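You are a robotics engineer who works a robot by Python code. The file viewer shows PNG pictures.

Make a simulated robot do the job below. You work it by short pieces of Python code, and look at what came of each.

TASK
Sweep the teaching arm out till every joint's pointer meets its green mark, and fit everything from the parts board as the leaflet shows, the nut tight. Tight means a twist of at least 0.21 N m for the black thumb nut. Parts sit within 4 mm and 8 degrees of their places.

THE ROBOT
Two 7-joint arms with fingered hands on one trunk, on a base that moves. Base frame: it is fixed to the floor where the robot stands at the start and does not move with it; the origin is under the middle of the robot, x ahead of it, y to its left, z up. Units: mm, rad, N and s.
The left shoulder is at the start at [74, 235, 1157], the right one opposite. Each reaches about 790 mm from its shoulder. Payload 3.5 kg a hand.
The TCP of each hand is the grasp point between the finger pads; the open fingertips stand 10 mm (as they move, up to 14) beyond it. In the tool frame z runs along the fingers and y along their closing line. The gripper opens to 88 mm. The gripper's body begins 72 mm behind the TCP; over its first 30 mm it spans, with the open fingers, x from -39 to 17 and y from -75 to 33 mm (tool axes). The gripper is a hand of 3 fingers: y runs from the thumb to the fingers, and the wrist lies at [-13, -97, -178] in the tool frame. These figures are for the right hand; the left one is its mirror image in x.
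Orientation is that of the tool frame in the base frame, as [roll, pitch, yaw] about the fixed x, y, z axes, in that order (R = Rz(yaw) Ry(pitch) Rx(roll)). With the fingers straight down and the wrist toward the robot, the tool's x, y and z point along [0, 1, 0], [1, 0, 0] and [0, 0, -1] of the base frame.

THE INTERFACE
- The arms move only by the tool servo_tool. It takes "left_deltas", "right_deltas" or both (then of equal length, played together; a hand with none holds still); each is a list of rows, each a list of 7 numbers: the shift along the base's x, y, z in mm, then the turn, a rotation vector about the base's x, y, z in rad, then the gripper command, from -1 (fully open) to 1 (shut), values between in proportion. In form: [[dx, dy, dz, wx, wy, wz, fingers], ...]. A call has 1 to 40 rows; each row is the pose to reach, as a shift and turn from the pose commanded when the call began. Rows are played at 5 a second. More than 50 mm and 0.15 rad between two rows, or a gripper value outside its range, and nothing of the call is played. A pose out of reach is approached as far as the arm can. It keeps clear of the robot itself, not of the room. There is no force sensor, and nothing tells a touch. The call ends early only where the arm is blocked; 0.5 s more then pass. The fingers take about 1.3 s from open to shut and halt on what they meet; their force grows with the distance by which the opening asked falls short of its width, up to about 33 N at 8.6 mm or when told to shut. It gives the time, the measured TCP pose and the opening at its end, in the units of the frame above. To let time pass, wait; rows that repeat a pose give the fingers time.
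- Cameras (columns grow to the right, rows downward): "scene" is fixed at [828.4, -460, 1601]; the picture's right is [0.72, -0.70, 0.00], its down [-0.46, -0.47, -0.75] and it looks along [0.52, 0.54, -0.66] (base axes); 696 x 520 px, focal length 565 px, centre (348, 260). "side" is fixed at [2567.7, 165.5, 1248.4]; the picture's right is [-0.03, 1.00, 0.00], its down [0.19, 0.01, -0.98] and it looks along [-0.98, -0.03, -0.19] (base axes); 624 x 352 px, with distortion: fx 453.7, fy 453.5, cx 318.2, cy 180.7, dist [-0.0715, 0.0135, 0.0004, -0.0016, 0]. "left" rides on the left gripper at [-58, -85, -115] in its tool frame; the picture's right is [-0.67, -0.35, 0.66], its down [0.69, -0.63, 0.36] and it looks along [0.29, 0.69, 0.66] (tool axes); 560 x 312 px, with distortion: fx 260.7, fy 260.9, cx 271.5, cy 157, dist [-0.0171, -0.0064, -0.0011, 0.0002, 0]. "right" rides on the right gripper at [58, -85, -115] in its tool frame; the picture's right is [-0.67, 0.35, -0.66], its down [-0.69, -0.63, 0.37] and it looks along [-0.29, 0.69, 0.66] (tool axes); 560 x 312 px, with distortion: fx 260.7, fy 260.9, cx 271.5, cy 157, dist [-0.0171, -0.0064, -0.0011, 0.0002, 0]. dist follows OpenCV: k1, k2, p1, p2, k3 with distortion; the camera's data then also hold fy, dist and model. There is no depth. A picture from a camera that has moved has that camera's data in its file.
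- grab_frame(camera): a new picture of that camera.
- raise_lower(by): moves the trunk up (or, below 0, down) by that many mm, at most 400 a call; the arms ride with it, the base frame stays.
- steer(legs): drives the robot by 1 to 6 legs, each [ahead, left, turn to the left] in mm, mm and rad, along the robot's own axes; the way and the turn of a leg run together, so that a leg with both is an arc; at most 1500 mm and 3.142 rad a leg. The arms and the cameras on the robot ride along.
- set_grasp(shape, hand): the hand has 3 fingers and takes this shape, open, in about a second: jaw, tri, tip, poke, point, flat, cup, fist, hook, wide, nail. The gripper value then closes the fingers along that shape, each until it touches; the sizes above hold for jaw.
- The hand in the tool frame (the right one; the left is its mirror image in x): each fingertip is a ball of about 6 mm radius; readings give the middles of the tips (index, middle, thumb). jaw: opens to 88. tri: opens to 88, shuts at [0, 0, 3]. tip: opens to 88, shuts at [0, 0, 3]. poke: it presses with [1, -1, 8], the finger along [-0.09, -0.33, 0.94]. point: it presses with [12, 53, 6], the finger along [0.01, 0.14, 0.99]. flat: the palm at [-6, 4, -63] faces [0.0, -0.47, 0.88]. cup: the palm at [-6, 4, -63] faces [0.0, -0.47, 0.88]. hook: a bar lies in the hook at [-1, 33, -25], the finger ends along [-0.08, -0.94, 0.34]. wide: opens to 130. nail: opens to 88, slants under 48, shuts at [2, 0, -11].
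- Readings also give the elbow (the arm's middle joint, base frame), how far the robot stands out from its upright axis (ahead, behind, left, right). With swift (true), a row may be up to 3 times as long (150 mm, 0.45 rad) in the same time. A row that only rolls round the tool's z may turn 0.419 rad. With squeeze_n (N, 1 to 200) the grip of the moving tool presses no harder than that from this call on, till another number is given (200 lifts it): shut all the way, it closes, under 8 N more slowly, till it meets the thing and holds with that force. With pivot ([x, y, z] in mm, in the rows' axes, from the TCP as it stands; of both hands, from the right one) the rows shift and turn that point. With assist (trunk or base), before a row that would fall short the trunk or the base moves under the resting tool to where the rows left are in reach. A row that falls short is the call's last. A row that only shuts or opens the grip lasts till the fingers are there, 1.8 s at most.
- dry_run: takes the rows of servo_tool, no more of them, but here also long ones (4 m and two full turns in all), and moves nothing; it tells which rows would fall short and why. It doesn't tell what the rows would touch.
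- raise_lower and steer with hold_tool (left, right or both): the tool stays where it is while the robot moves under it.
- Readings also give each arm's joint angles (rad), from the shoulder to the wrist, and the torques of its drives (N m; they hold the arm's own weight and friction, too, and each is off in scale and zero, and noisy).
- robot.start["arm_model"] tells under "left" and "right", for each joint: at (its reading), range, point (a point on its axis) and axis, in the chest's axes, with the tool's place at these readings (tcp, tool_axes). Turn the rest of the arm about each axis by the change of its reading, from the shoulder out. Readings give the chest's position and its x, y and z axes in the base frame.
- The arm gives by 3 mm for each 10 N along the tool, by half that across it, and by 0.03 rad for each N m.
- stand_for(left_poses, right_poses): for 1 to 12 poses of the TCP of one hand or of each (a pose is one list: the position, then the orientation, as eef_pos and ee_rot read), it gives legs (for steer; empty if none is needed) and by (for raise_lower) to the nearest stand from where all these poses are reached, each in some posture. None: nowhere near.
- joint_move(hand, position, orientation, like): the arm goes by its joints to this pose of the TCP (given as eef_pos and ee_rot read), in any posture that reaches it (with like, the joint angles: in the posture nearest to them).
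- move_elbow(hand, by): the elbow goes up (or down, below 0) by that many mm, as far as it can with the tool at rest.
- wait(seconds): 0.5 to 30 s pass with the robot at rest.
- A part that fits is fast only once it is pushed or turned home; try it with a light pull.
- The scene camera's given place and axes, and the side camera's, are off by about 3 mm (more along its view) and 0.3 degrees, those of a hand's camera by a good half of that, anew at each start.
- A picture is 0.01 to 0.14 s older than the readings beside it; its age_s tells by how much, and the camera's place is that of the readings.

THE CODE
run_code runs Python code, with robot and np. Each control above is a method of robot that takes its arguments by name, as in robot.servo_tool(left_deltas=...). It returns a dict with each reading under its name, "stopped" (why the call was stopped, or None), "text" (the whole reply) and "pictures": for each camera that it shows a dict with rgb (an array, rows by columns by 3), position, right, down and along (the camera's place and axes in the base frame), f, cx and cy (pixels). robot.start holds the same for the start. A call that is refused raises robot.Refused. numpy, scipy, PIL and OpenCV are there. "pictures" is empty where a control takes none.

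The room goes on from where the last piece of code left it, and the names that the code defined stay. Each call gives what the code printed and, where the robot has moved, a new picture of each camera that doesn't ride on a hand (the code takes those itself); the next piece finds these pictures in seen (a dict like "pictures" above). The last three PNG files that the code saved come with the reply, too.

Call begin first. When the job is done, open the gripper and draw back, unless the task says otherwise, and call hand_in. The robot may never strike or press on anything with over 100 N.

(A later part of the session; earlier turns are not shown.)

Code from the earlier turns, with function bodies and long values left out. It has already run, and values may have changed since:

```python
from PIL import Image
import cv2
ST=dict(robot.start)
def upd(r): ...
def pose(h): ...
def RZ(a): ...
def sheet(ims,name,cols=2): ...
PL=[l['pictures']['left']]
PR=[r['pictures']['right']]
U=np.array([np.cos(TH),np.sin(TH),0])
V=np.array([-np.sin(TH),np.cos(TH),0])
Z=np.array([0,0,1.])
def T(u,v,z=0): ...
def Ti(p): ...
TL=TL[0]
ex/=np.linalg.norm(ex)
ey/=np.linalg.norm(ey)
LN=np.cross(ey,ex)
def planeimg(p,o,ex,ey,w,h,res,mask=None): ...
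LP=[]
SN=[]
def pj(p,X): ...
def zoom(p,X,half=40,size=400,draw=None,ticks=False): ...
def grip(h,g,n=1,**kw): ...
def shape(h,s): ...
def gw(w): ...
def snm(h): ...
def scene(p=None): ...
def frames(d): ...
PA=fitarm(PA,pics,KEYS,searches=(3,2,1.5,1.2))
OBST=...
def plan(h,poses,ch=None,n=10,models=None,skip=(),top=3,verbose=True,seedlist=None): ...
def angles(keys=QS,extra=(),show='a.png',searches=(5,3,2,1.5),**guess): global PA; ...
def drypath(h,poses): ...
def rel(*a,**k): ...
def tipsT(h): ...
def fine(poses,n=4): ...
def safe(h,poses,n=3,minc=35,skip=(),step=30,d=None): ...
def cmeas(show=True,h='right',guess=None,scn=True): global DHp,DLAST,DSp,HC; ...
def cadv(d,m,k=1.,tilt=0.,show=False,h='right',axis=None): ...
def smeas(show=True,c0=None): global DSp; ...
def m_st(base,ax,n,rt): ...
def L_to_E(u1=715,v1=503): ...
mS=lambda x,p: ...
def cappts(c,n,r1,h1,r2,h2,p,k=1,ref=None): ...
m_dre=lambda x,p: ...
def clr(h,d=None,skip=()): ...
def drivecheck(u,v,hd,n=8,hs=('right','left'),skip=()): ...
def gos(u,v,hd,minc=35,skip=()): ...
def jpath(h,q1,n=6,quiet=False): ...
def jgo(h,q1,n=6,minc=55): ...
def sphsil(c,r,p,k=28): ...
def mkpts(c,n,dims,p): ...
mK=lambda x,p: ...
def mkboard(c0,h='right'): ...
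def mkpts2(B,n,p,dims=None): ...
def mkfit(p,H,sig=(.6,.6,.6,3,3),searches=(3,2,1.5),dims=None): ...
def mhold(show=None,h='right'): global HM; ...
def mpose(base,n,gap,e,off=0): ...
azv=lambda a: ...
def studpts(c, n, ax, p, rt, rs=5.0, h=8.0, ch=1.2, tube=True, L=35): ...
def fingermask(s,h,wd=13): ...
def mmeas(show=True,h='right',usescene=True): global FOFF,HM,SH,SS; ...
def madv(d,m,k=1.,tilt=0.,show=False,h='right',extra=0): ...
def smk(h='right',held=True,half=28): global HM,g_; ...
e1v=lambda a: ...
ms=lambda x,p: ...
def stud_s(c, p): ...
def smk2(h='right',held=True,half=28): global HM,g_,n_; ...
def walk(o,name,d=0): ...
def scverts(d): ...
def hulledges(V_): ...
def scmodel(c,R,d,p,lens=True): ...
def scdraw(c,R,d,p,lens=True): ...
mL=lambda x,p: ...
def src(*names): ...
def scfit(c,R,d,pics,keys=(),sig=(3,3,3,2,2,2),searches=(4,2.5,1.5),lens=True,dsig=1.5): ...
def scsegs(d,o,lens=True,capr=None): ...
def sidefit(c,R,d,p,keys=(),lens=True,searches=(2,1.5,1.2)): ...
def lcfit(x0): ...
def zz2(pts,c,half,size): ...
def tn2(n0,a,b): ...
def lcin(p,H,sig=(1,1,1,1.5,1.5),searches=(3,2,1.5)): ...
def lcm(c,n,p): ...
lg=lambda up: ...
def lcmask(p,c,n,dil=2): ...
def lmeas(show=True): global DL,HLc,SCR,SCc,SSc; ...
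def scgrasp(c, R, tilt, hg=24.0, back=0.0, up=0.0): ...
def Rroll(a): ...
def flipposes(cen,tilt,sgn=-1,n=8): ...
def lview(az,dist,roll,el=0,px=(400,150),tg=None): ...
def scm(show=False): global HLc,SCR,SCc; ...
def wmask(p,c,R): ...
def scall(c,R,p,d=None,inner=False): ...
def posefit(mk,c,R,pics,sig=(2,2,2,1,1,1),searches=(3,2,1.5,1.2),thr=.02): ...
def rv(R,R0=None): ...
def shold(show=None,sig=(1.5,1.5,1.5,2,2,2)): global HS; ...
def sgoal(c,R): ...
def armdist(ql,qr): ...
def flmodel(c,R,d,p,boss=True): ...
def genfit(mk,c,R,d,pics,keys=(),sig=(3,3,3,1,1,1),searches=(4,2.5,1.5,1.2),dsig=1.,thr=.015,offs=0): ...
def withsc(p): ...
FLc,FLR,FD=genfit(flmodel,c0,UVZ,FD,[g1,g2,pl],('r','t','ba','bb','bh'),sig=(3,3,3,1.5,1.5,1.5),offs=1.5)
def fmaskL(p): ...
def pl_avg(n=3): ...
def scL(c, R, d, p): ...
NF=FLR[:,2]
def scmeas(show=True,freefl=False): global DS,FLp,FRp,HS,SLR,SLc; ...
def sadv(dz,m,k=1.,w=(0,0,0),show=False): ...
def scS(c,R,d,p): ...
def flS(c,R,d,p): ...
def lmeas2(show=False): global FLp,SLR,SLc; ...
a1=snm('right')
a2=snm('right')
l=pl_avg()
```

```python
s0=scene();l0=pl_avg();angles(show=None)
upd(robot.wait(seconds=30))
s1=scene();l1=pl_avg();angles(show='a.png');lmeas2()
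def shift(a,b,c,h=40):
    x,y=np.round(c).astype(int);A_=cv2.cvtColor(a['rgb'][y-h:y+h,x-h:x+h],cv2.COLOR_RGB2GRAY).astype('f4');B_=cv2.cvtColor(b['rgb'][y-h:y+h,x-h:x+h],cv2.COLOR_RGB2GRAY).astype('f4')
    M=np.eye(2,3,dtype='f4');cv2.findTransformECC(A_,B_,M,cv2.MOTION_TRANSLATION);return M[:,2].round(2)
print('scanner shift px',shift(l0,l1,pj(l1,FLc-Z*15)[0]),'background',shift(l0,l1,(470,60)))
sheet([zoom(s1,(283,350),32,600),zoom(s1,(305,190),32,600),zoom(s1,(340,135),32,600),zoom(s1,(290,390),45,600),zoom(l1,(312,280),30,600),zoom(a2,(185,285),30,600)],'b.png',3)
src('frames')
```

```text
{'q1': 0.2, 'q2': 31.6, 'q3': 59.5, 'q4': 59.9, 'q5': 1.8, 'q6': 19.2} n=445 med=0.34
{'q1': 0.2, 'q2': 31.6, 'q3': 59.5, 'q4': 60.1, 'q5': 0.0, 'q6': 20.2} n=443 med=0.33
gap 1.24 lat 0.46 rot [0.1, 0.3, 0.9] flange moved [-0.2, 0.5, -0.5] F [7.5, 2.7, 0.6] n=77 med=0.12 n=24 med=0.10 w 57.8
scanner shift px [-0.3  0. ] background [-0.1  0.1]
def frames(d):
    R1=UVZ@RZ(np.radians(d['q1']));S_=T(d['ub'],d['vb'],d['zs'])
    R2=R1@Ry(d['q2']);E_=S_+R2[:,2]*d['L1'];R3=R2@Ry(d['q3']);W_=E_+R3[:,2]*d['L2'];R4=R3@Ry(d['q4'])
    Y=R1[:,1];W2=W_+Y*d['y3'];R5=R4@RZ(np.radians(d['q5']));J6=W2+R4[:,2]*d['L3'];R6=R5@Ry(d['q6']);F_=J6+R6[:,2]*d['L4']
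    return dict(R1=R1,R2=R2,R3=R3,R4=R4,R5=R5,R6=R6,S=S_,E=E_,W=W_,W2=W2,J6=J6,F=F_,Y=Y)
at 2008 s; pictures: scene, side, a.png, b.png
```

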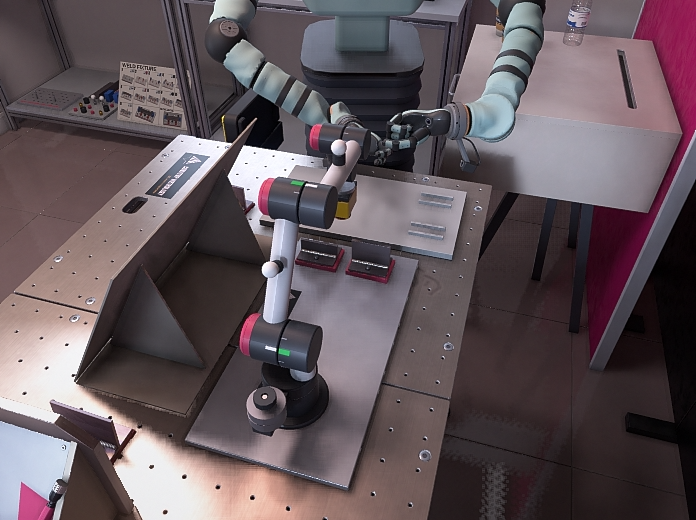

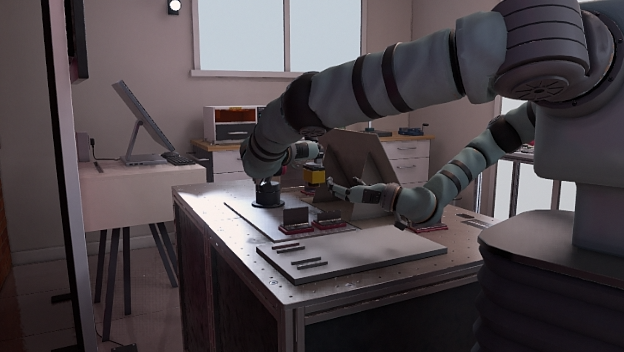

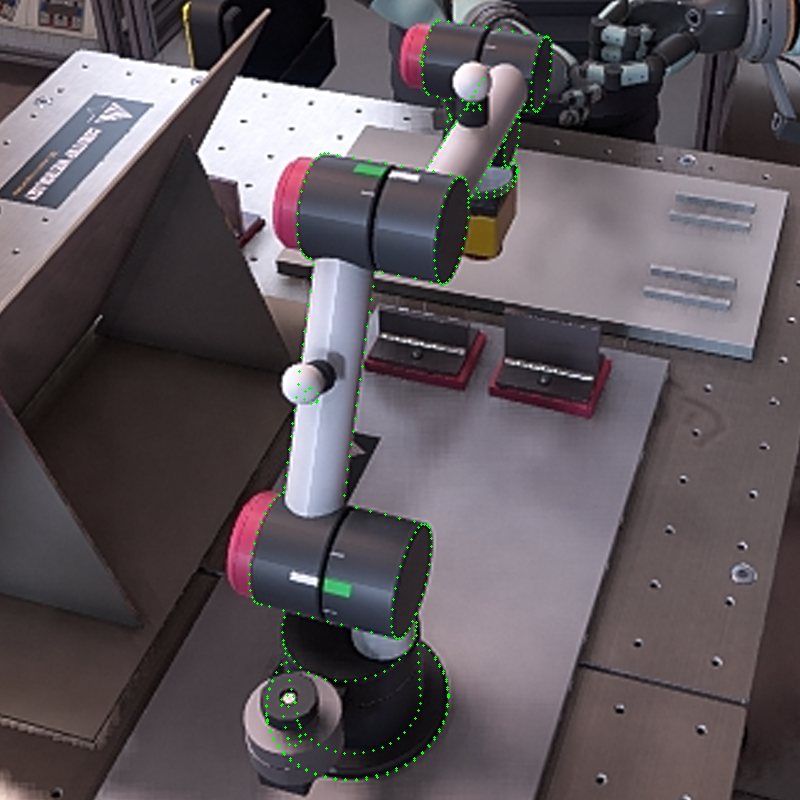

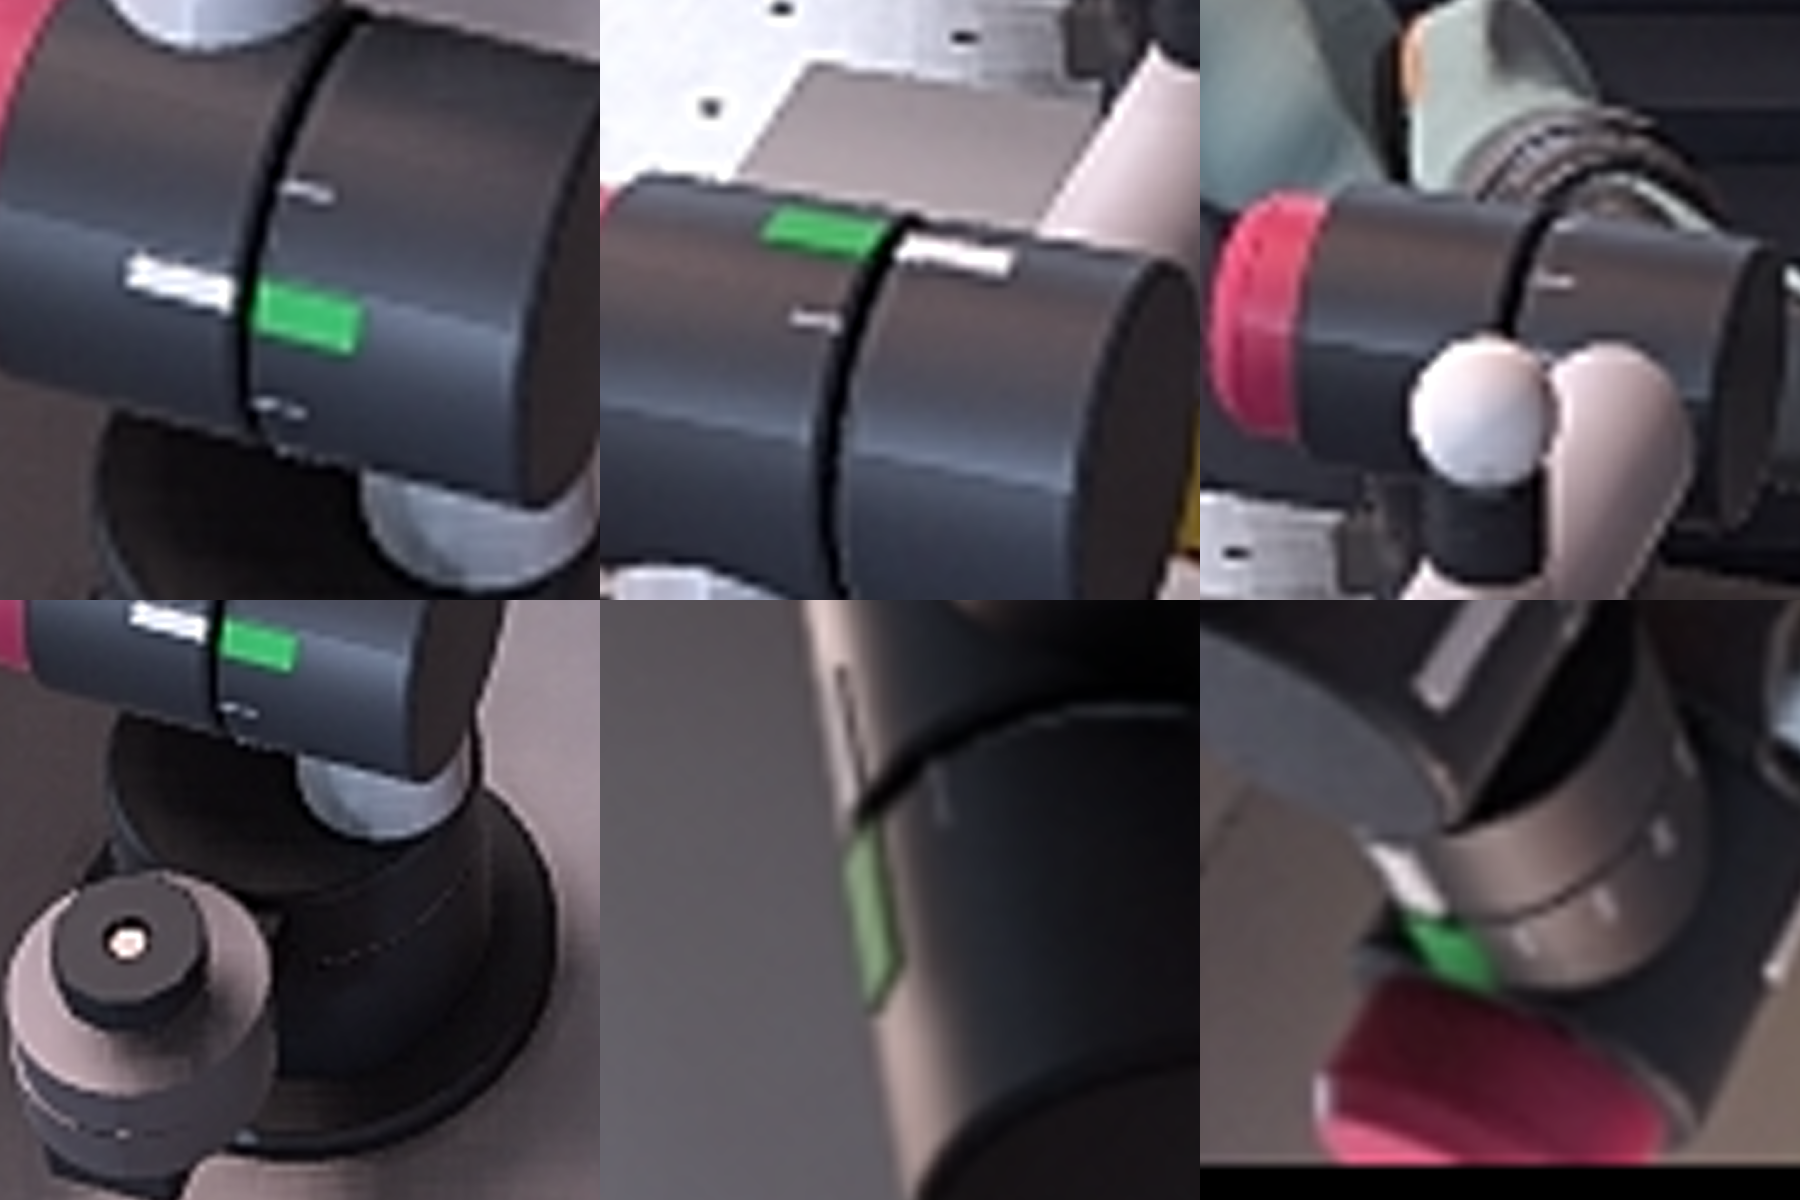

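```python
PA['q6']=30.;PA['q5']=0.;PB_=dict(PA)
P,R=pose('right')
safe('right',[(T(-150,330,1070),R),(T(-60,400,1130),R)],n=2,minc=30)
fr=frames(PA);tg=(fr['W2']+fr['J6'])/2
qr=np.array(ST['right_joint angles'])
for az,el,roll in ((-15,5,90),(-10,10,120),(-20,10,120),(-10,15,60),(0,10,90)):
    ps=lview(az,235,roll,el=el,tg=tg);r=plan('left',fine([pose('left'),ps],4),None,seedlist=[np.array(ST['left_joint angles'])],verbose=False)
    if r: print(az,el,roll,'mg %.2f'%r[0][0],r[0][1],Ti(ps[0]).round(),armdist(r[0][3],qr))
```

```text
[-188.0, 289.0, 1058.0] (55, 'board', 'cam') elb [-52.0, 640.0, 1164.0] mg 0.78
   [-151.0, 330.0, 1070.0] (66, 'board', 'cam') elb [-47.0, 680.0, 1162.0] mg 0.56
   [-106.0, 365.0, 1100.0] (107, 'pendant', 'arm') elb [-38.0, 714.0, 1171.0] mg 0.31
   [-59.0, 400.0, 1128.0] (110, 'pendant', 'arm') elb [-29.0, 739.0, 1172.0] mg 0.08
[0.876, 0.885, -1.751, 2.436, -0.565, -1.843, 0.611]
-15 5 90 mg 0.69 (100, 'j6', 'knuckle') [-295.  230. 1213.] (152, 'ring', 'scanner')
-10 10 120 mg 0.69 (99, 'j6', 'knuckle') [-293.  270. 1204.] (107, 'ring', 'scanner')
-20 10 120 mg 0.69 (100, 'j6', 'knuckle') [-289.  253. 1204.] (141, 'ring', 'scanner')
-10 15 60 mg 0.69 (100, 'j6', 'knuckle') [-315.  205. 1227.] (174, 'cam', 'scanner')
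0 10 90 mg 0.59 (99, 'j6', 'knuckle') [-303.  254. 1221.] (110, 'arm', 'scanner')
at 2012 s; pictures: scene, side
```

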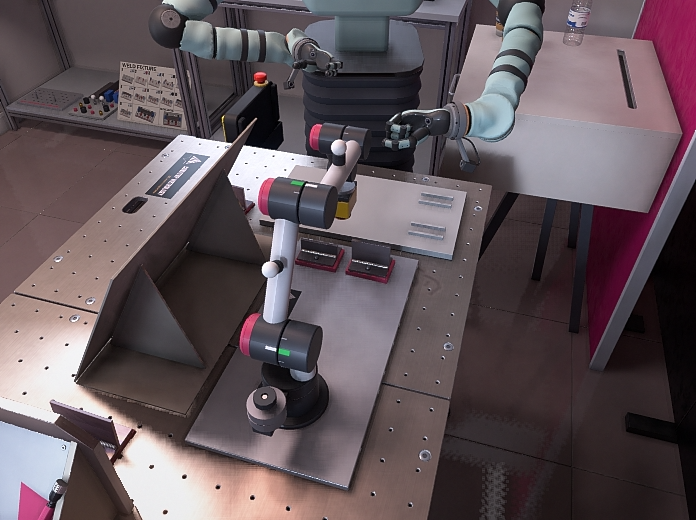

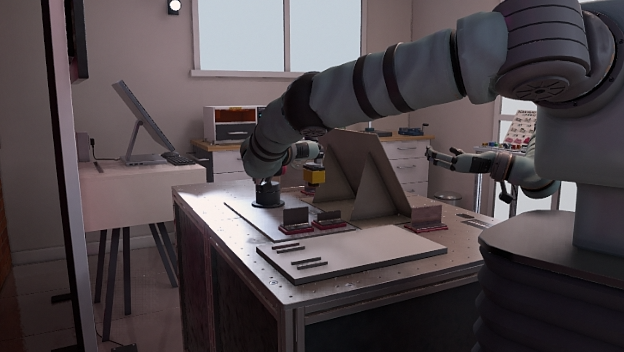

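```python
ps=lview(-18,235,90,el=5,tg=tg)
safe('left',[ps],n=4,minc=70)
l2=pl_avg()
def upright(p,X,half,size,gamma=.7):
    zoom.gamma=gamma;im=zoom(p,X,half*1.42,int(size*1.42));zoom.gamma=1
    a,b=pj(p,np.array([X,X+Z*5]));ang=np.degrees(np.arctan2(b[0]-a[0],-(b[1]-a[1])));im=Image.fromarray(im).rotate(ang,Image.BICUBIC);o=(im.width-size)//2;return np.array(im.crop((o,o,o+size,o+size)))
sheet([upright(l2,tg-Z*15,95,900),upright(l2,T(-675,219,965),40,900)],'a.png',2)
Image.fromarray(l2['rgb']).resize((1120,624),Image.LANCZOS).save('b.png')
```

```text
[-293.0, 190.0, 1146.0] (106, 'j6', 'knuckle') elb [118.0, -17.0, 1250.0] mg 1.07
   [-294.0, 203.0, 1169.0] (113, 'j6', 'knuckle') elb [129.0, -30.0, 1247.0] mg 1.13
   [-294.0, 214.0, 1191.0] (122, 'j5', 'knuckle') elb [136.0, -22.0, 1208.0] mg 1.06
   [-296.0, 226.0, 1212.0] (126, 'capS', 'knuckle') elb [133.0, 16.0, 1159.0] mg 0.87
[0.958, 0.468, -0.712, 1.543, 0.56, -0.463, -0.909]
at 2016 s; pictures: scene, side, a.png, b.png
```

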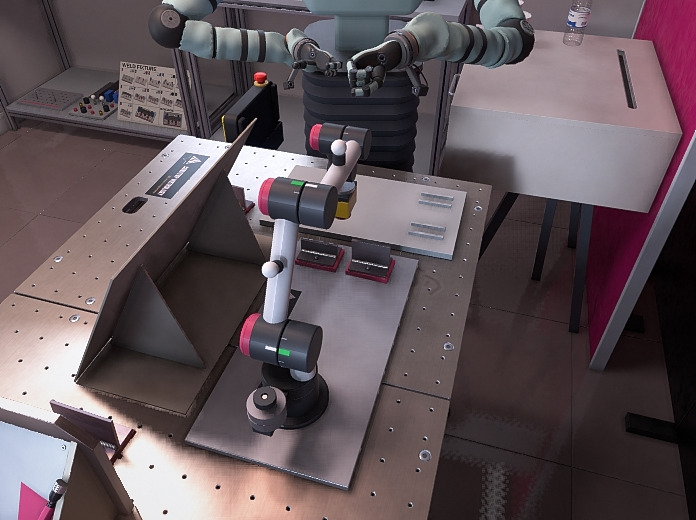

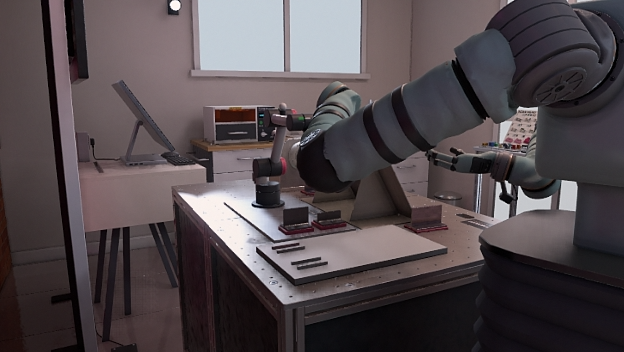

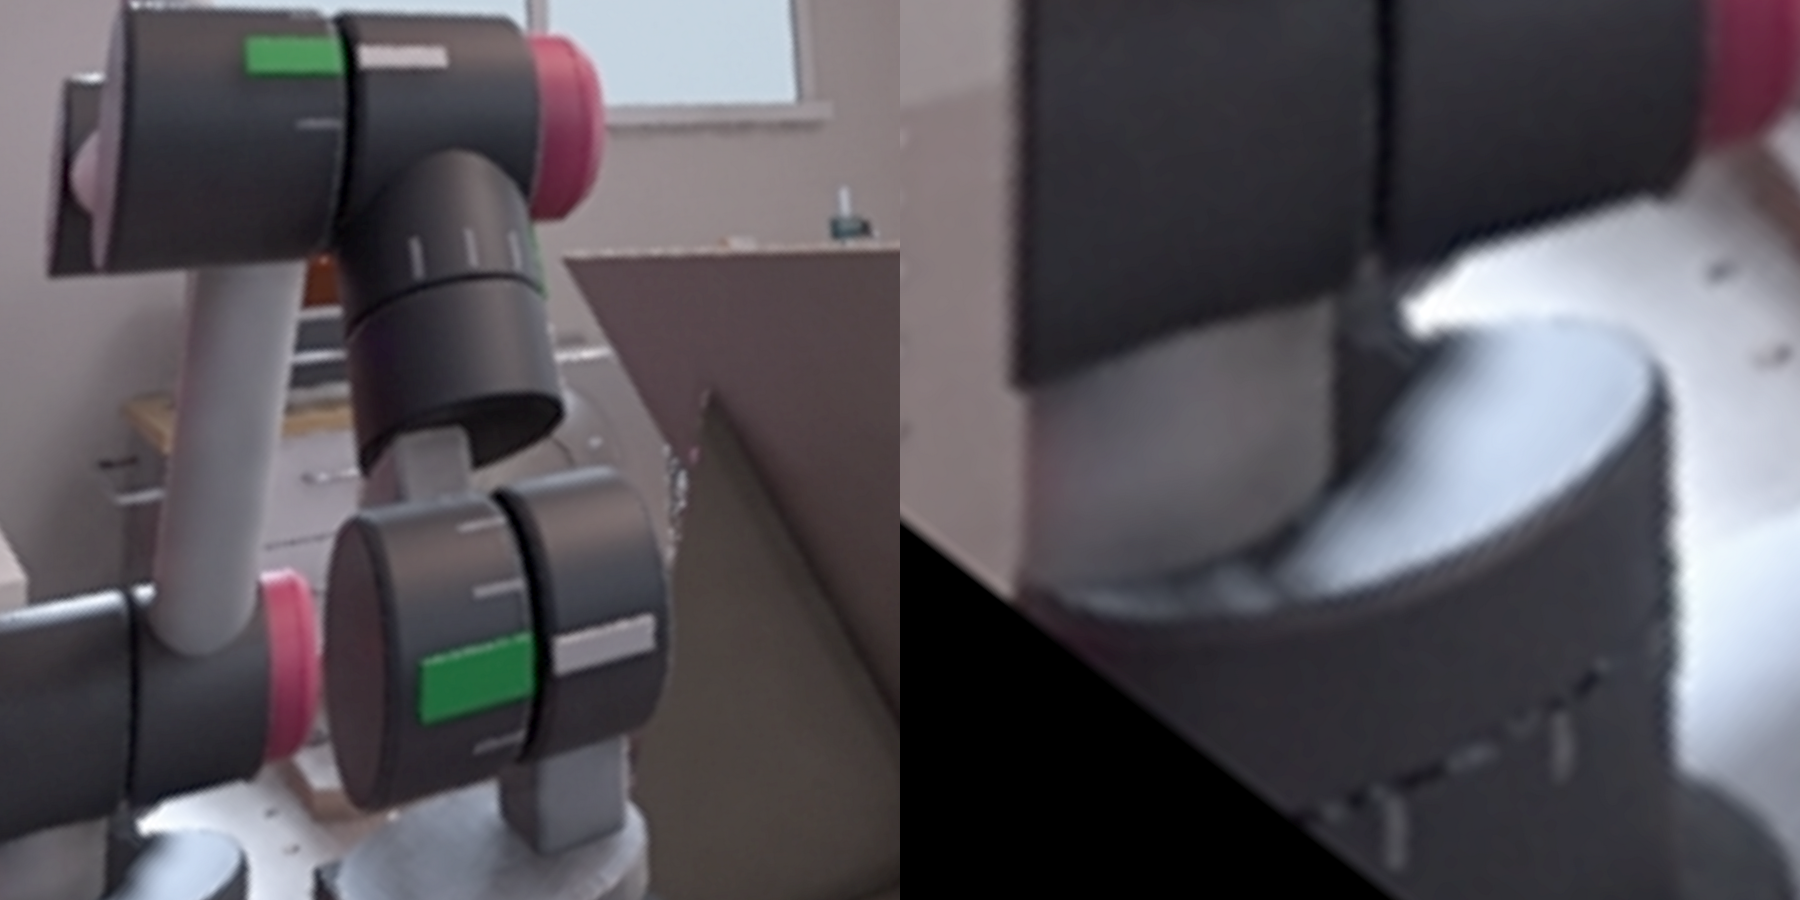

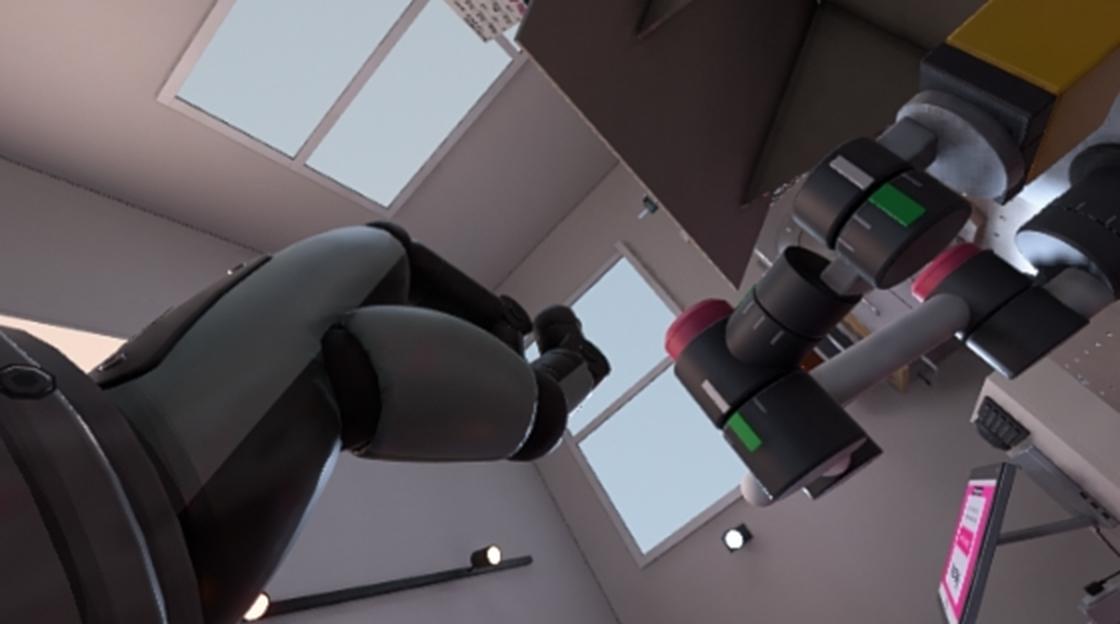

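```python
P,R=pose('left')
path=[(T(-215,170,1270),R),(T(-130,110,1320),R)]
print(drypath('left',fine([pose('left')]+path,2)[1:]))
safe('left',path,n=2,minc=70)
shape('left','jaw');grip('right',-1,3)
print(armdist(np.array(ST['left_joint angles']),np.array(ST['right_joint angles'])),clr('left'),clr('right'),ST['left_grip_width'],ST['right_grip_width'])
ps_=[snm('right') for k in range(4)];r2=dict(ps_[-1]);r2['rgb']=np.mean([p['rgb'] for p in ps_],0).round().astype('u1')
Image.fromarray(r2['rgb']).resize((1120,624),Image.LANCZOS).save('b.png')
print(pj(r2,T(-675,257,945)),pj(r2,T(-390,254,1150)))
sheet([upright(r2,T(-675,240,950),26,800),upright(r2,T(-390,245,1135),40,800)],'a.png',2)
```

```text
every row is in reach
   [-256.0, 198.0, 1241.0] (173, 'capS', 'knuckle') elb [161.0, -20.0, 1164.0] mg 0.75
   [-215.0, 170.0, 1271.0] (221, 'wr', 'knuckle') elb [188.0, -56.0, 1181.0] mg 0.58
   [-172.0, 139.0, 1295.0] (271, 'wr', 'knuckle') elb [227.0, -89.0, 1208.0] mg 0.42
   [-130.0, 110.0, 1321.0] (321, 'wr', 'knuckle') elb [271.0, -118.0, 1233.0] mg 0.31
[0.782, 1.134, -0.445, 2.204, 0.951, -0.616, -0.71]
(254, 'knuckle', 'scanner') (277, 'wr', 'tip') (112, 'pendant', 'arm') 82.7 81.3
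[[-11.8 111.6]] [[138.1 164.9]]
at 2027 s; pictures: scene, side, b.png, a.png
```

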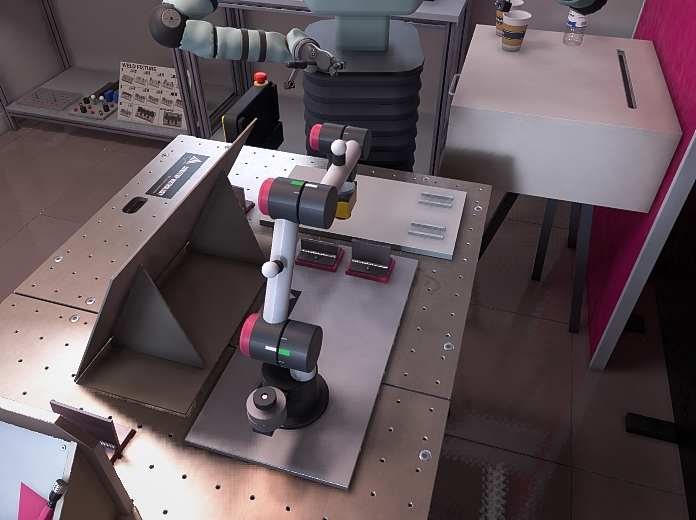

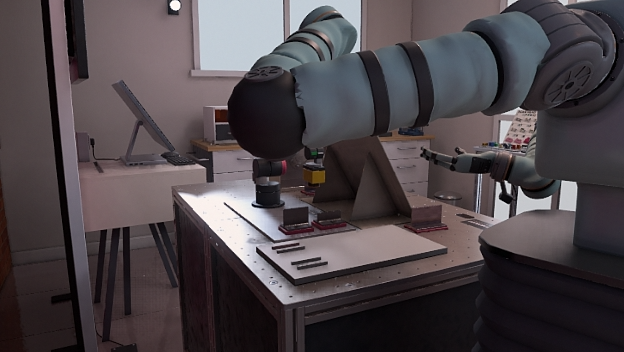

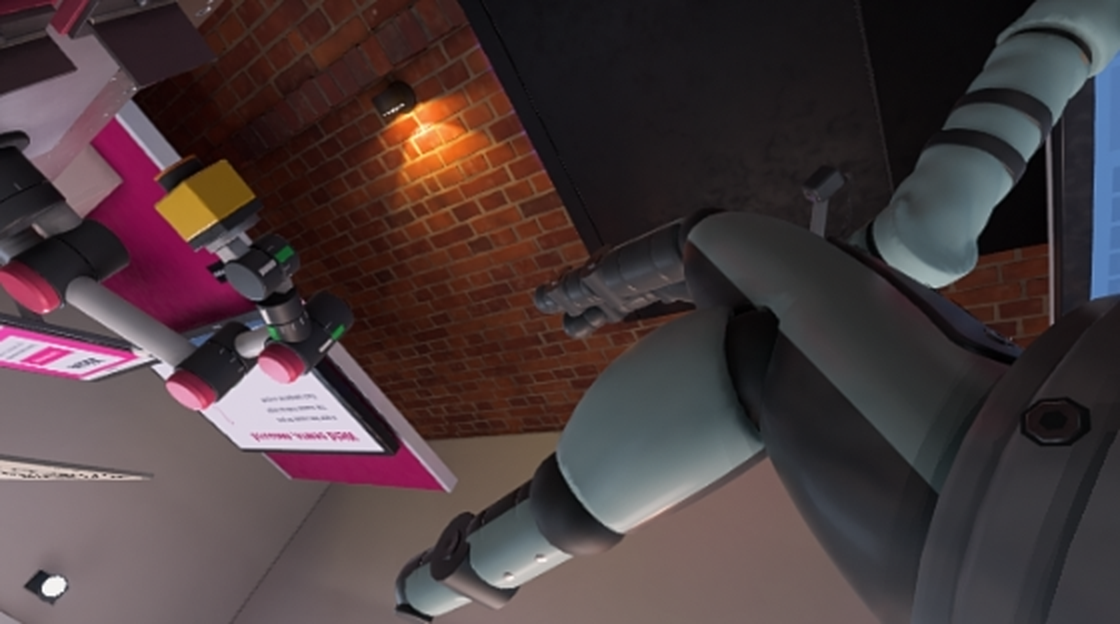

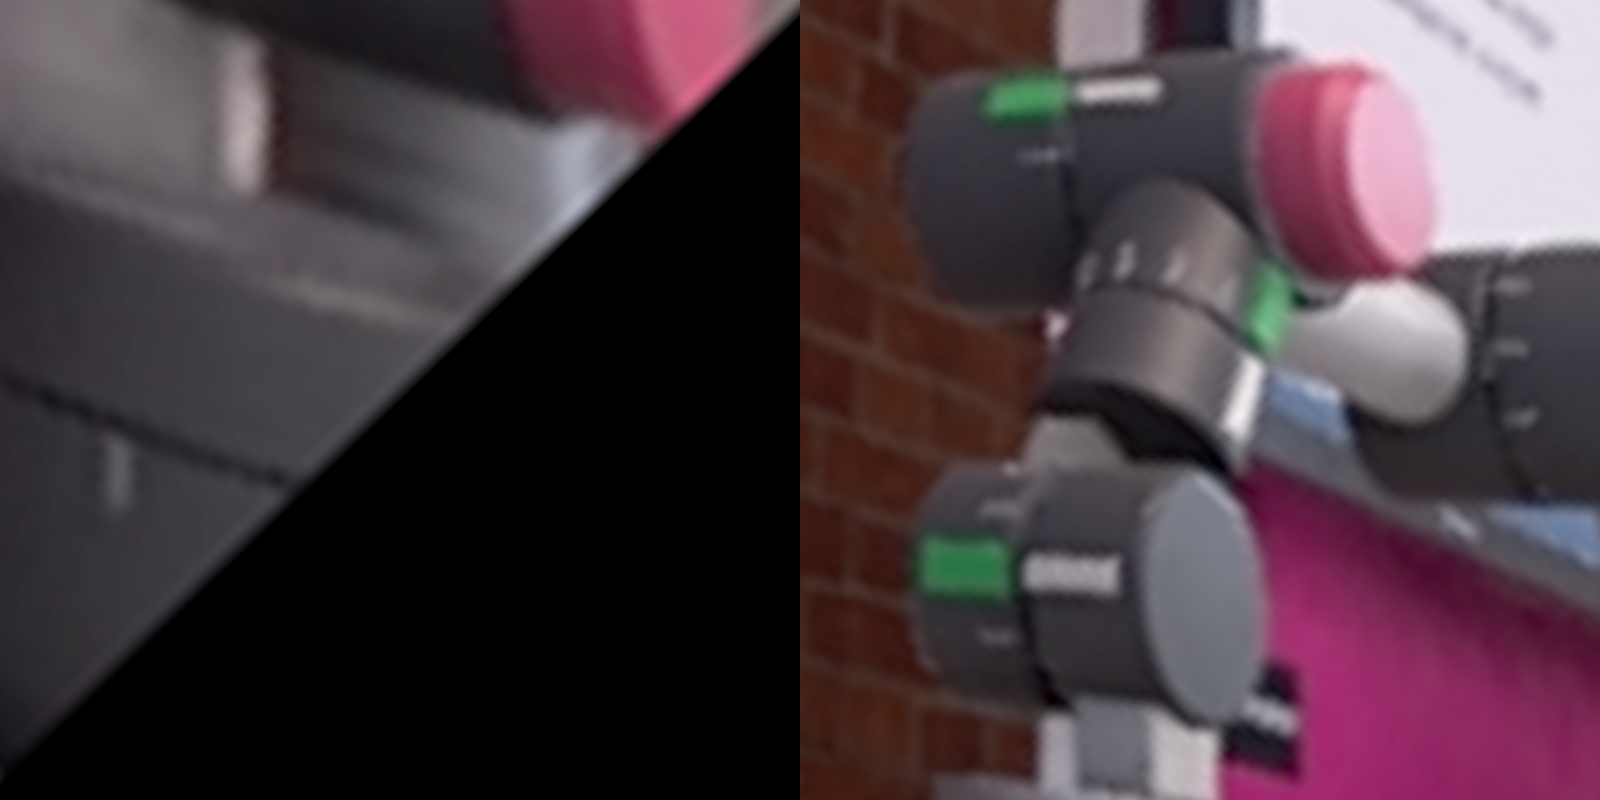

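```python
P,R=pose('right')
ps=(P-U*40+V*35+Z*10,RZ(-.38)@R)
print(drypath('right',fine([(P,R),ps],3)[1:]))
safe('right',[ps],n=3,minc=60)
ps_=[snm('right') for k in range(6)];r2=dict(ps_[-1]);r2['rgb']=np.mean([p['rgb'] for p in ps_],0).round().astype('u1')
Image.fromarray(r2['rgb']).resize((1120,624),Image.LANCZOS).save('b.png')
sheet([upright(r2,T(-675,245,945),24,800),upright(r2,T(-480,240,1060),110,800)],'a.png',2)
```

```text
every row is in reach
   [-72.0, 412.0, 1133.0] (110, 'pendant', 'arm') elb [-18.0, 743.0, 1155.0] mg 0.09
   [-85.0, 423.0, 1135.0] (104, 'pendant', 'arm') elb [-11.0, 739.0, 1141.0] mg 0.11
   [-98.0, 436.0, 1139.0] (101, 'pendant', 'arm') elb [-6.0, 733.0, 1132.0] mg 0.14
[0.719, 0.798, -1.475, 2.377, -0.344, -2.101, 0.531]
at 2031 s; pictures: scene, side, b.png, a.png
```

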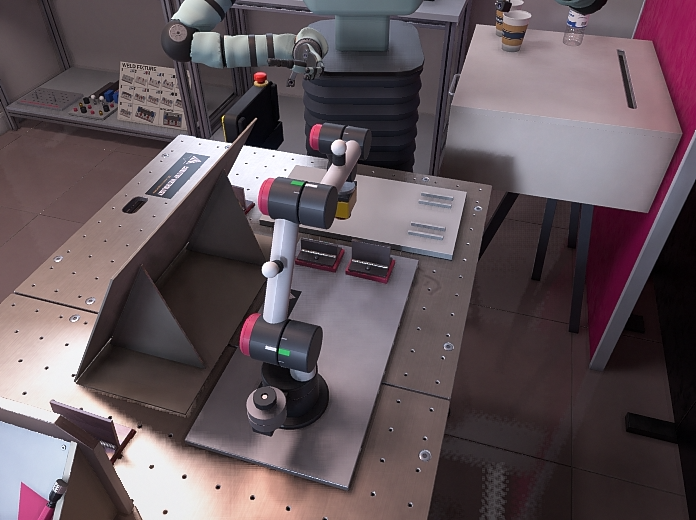

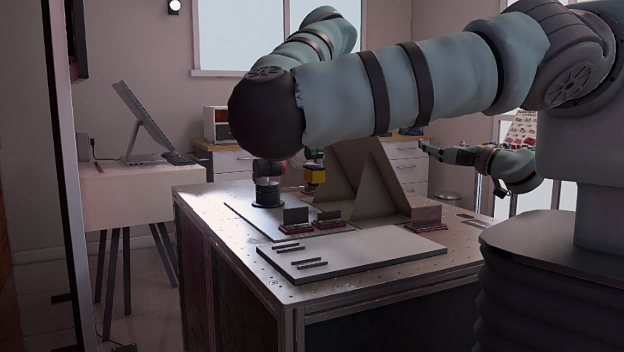

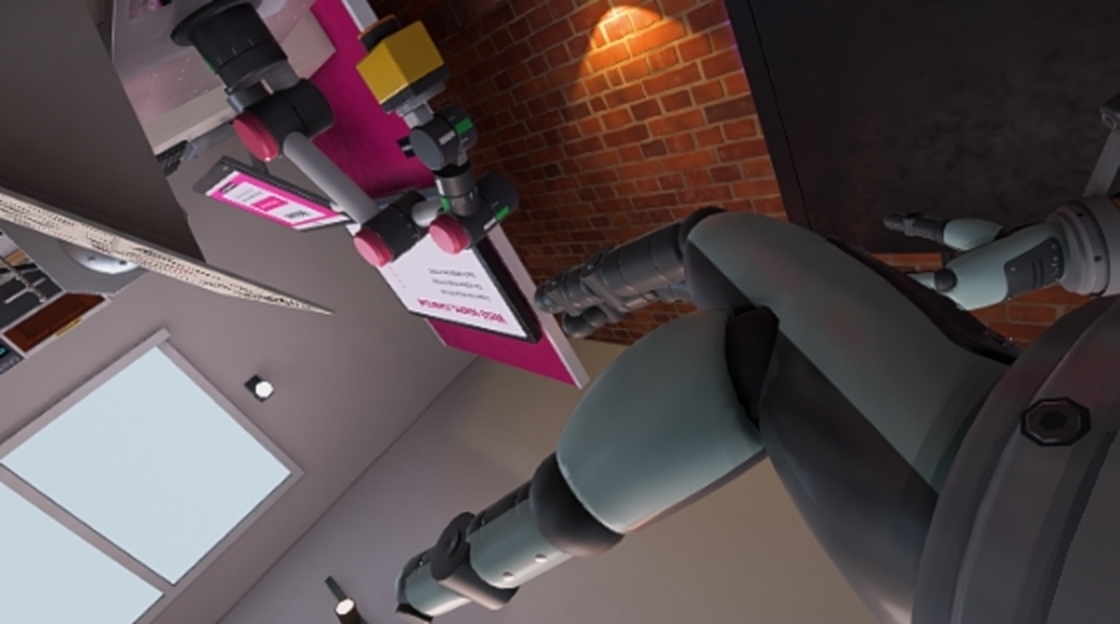

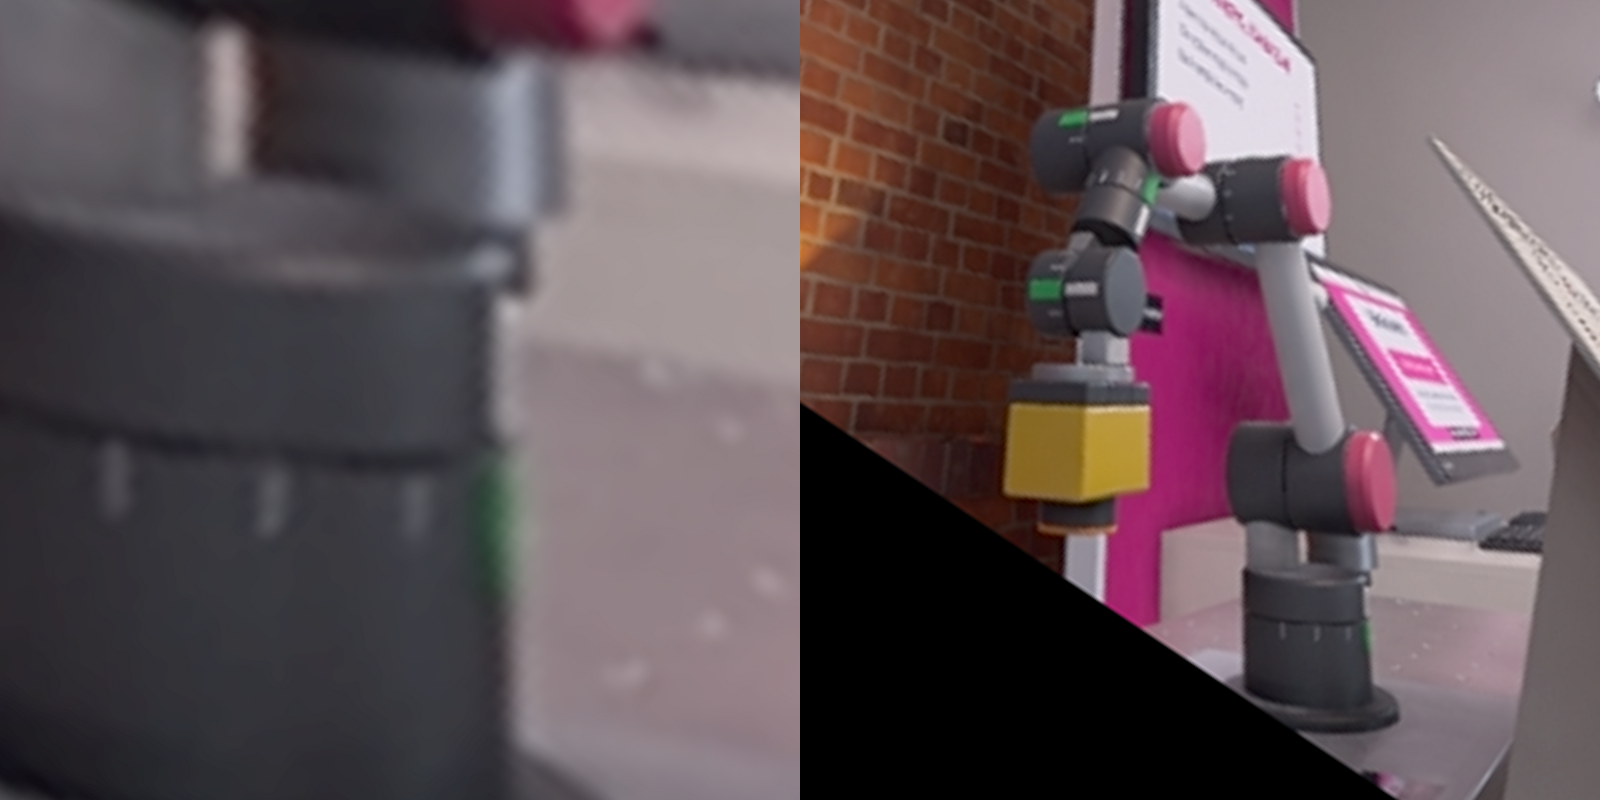

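```python
import os,glob
print(sorted(glob.glob('*.png')))
for k,v_ in list(globals().items()):
    if isinstance(v_,np.ndarray) and v_.ndim==3 and v_.shape[0]>400: print(k,v_.shape,v_.dtype)
    elif isinstance(v_,Image.Image): print(k,'PIL',v_.size)
    elif isinstance(v_,list) and v_ and isinstance(v_[0],dict) and 'rgb' in v_[0]: print(k,len(v_),Ti(v_[0]['position']).round())
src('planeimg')
```

```text
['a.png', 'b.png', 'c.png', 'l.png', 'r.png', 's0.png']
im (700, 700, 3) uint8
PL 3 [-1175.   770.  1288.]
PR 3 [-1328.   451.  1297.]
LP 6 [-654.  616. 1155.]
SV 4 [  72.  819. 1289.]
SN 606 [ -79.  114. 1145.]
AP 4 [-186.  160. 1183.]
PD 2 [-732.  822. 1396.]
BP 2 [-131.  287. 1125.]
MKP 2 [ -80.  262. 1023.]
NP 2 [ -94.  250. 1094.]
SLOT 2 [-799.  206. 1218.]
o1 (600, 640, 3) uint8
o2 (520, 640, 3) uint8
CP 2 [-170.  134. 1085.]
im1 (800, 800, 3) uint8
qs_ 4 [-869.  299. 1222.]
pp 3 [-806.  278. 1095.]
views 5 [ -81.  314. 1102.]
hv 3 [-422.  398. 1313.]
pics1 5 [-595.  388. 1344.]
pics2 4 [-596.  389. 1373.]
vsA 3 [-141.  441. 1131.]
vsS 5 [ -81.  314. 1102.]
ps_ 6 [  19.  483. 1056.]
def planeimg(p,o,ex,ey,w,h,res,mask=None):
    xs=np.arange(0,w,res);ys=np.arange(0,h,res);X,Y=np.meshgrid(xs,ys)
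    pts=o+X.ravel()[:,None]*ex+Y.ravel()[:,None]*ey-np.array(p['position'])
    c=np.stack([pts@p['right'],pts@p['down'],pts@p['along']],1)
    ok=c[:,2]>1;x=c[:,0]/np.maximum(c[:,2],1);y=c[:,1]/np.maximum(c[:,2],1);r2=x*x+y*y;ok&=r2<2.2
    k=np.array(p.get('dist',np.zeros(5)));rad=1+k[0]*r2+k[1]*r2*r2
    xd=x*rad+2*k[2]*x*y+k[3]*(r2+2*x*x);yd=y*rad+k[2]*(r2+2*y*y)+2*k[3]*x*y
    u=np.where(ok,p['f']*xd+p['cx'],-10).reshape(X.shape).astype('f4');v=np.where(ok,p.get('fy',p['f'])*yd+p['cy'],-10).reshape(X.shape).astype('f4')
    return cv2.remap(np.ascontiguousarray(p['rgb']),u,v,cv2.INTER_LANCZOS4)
at 2031 s; pictures: none, as the robot has not moved
```

```python
res=.27;acc=0;wt=0
xs=np.arange(0,420,res);ys=np.arange(0,300,res);Xg,Yg=np.meshgrid(xs,ys);pts=TL+Xg[...,None]*ex+Yg[...,None]*ey
best=np.zeros(Xg.shape);out=np.zeros(Xg.shape+(3,),'u1')
for p in LP:
    im=planeimg(p,TL,ex,ey,420,300,res);dd=pts-p['position'];D_=np.linalg.norm(dd,axis=2);w=abs(dd@LN)/D_**3/np.maximum((dd@p['along'])/D_,.3)**1
    ok=cv2.erode((im.sum(2)>0).astype('u1'),np.ones((9,9),'u1'))>0
    if 'mask' in p:
        q=dict(p);q['rgb']=np.repeat((p['mask']*255).astype('u1')[...,None],3,2);ok&=planeimg(q,TL,ex,ey,420,300,res)[...,0]<10
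    else: ok&=cv2.blur(im.mean(2).astype('f4'),(61,61))>110
    w=w*ok;I=w>best;out[I]=im[I];best[I]=w[I]
Image.fromarray(out).save('a.png');print(out.shape)
s=scene();sheet([zoom(s,(320,280),165,1000)],'b.png',1)
```

```text
(1112, 1556, 3)
at 2033 s; pictures: a.png, b.png
```

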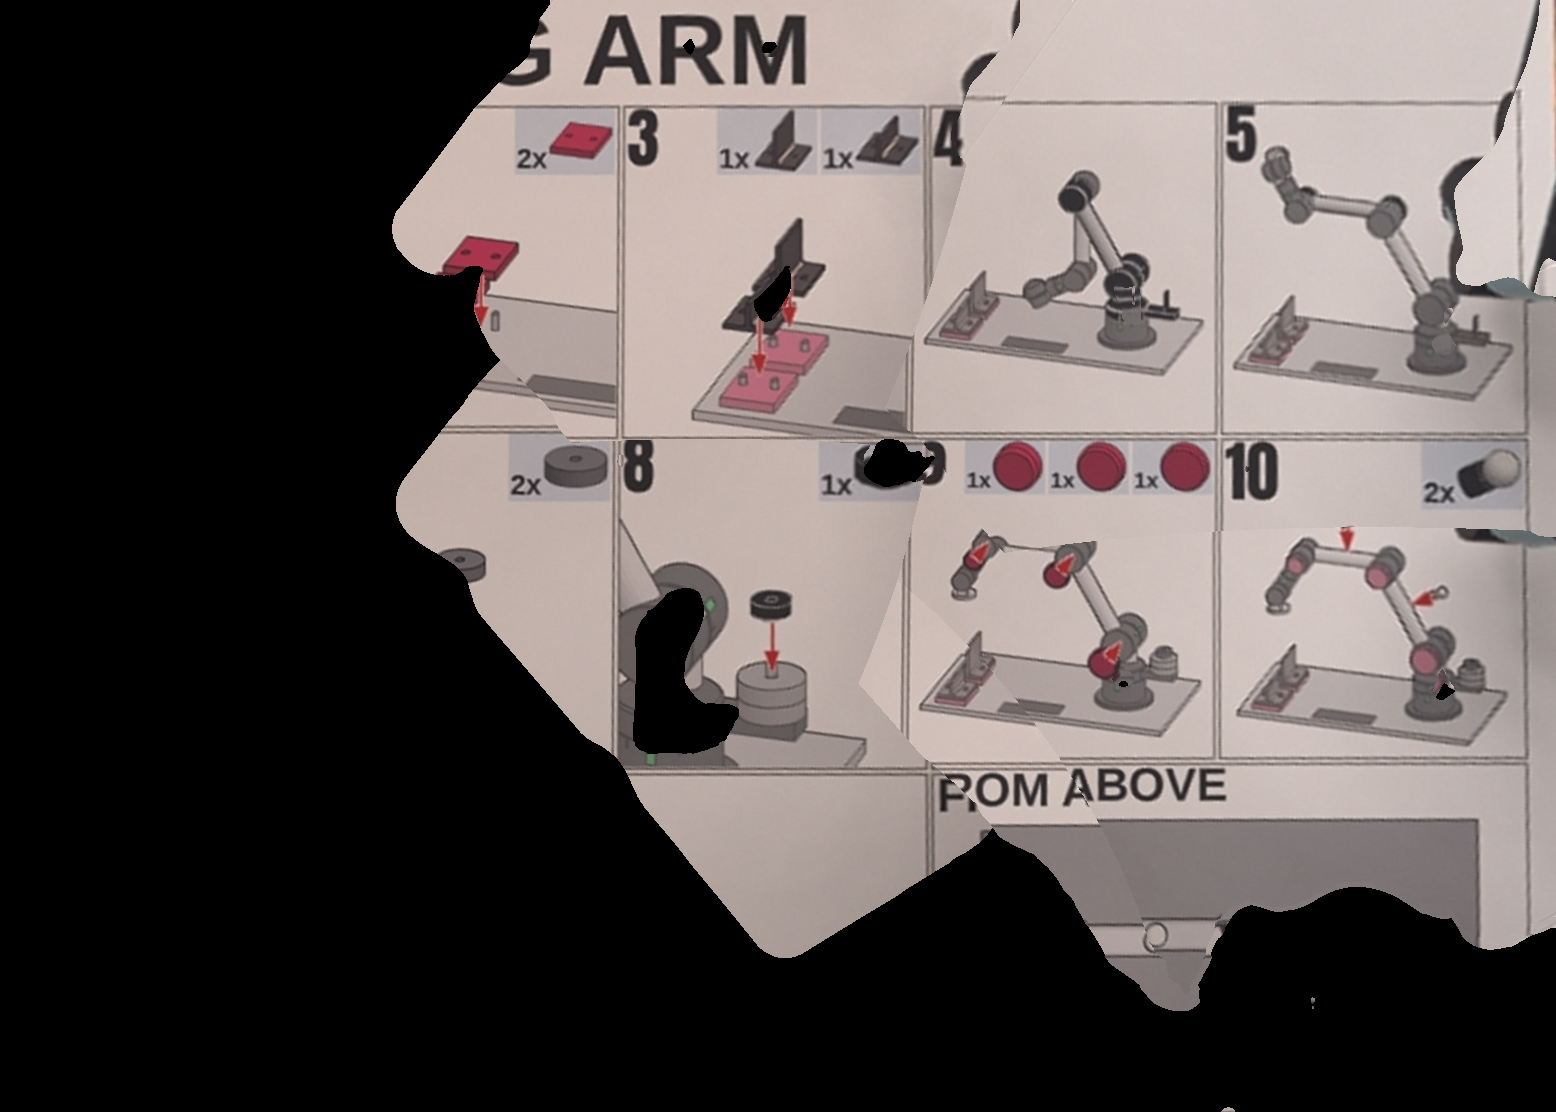

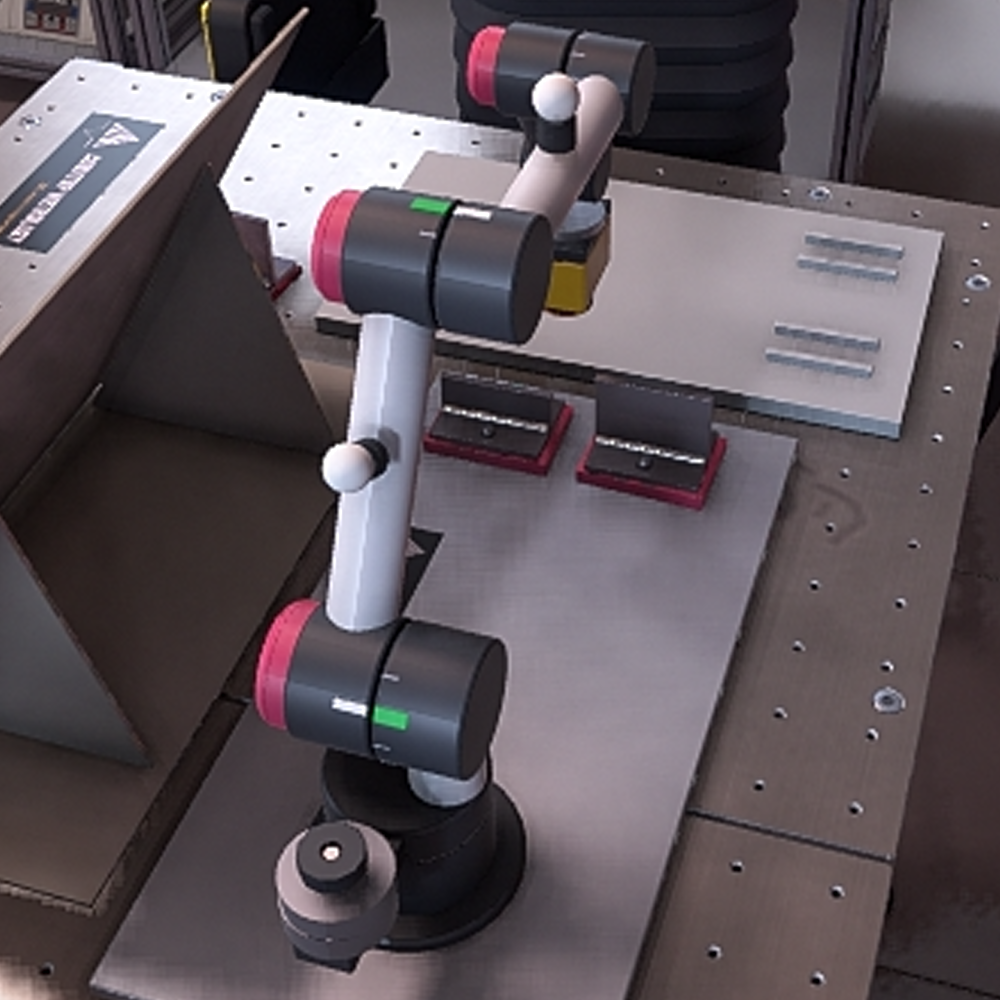

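```python
sg=np.sign((LP[0]['position']-TL)@LN);ims=[]
for (x0,y0,w_,h_) in ((0,195,210,105),(210,195,210,105)):
    cen_=TL+ex*(x0+w_/2)+ey*(y0+h_/2);cand=[]
    for i,p in enumerate(SN+PL+PR+LP):
        dd=p['position']-cen_
        if sg*(dd@LN)<60: continue
        cs4=np.array([TL+ex*(x0+a*w_)+ey*(y0+b*h_) for a in(.05,.5,.95) for b in(.1,.9)]);uv=pj(p,cs4)
        inn=((uv[:,0]>0)&(uv[:,0]<560)&(uv[:,1]>0)&(uv[:,1]<312)&((cs4-p['position'])@p['along']>20)).mean()
        if inn<.6: continue
        im=planeimg(p,TL+ex*x0+ey*y0,ex,ey,w_,h_,2);fr_=(im.mean(2)>95).mean()
        cand.append((fr_**3*abs(dd@LN)/np.linalg.norm(dd)**3,i,p))
    cand.sort(key=lambda t:-t[0]);print([(c_[1],Ti(c_[2]['position']).round().tolist()) for c_ in cand[:3]])
    ims+=[planeimg(c_[2],TL+ex*x0+ey*y0,ex,ey,w_,h_,.25) for c_ in cand[:2]]
sheet(ims,'a.png',2)
```

```text
[(402, [-136.0, 483.0, 1422.0]), (306, [-638.0, 602.0, 1421.0]), (259, [-984.0, 577.0, 1338.0])]
[(306, [-638.0, 602.0, 1421.0]), (53, [-722.0, 999.0, 1375.0]), (403, [-811.0, 481.0, 1423.0])]
at 2033 s; pictures: a.png
```

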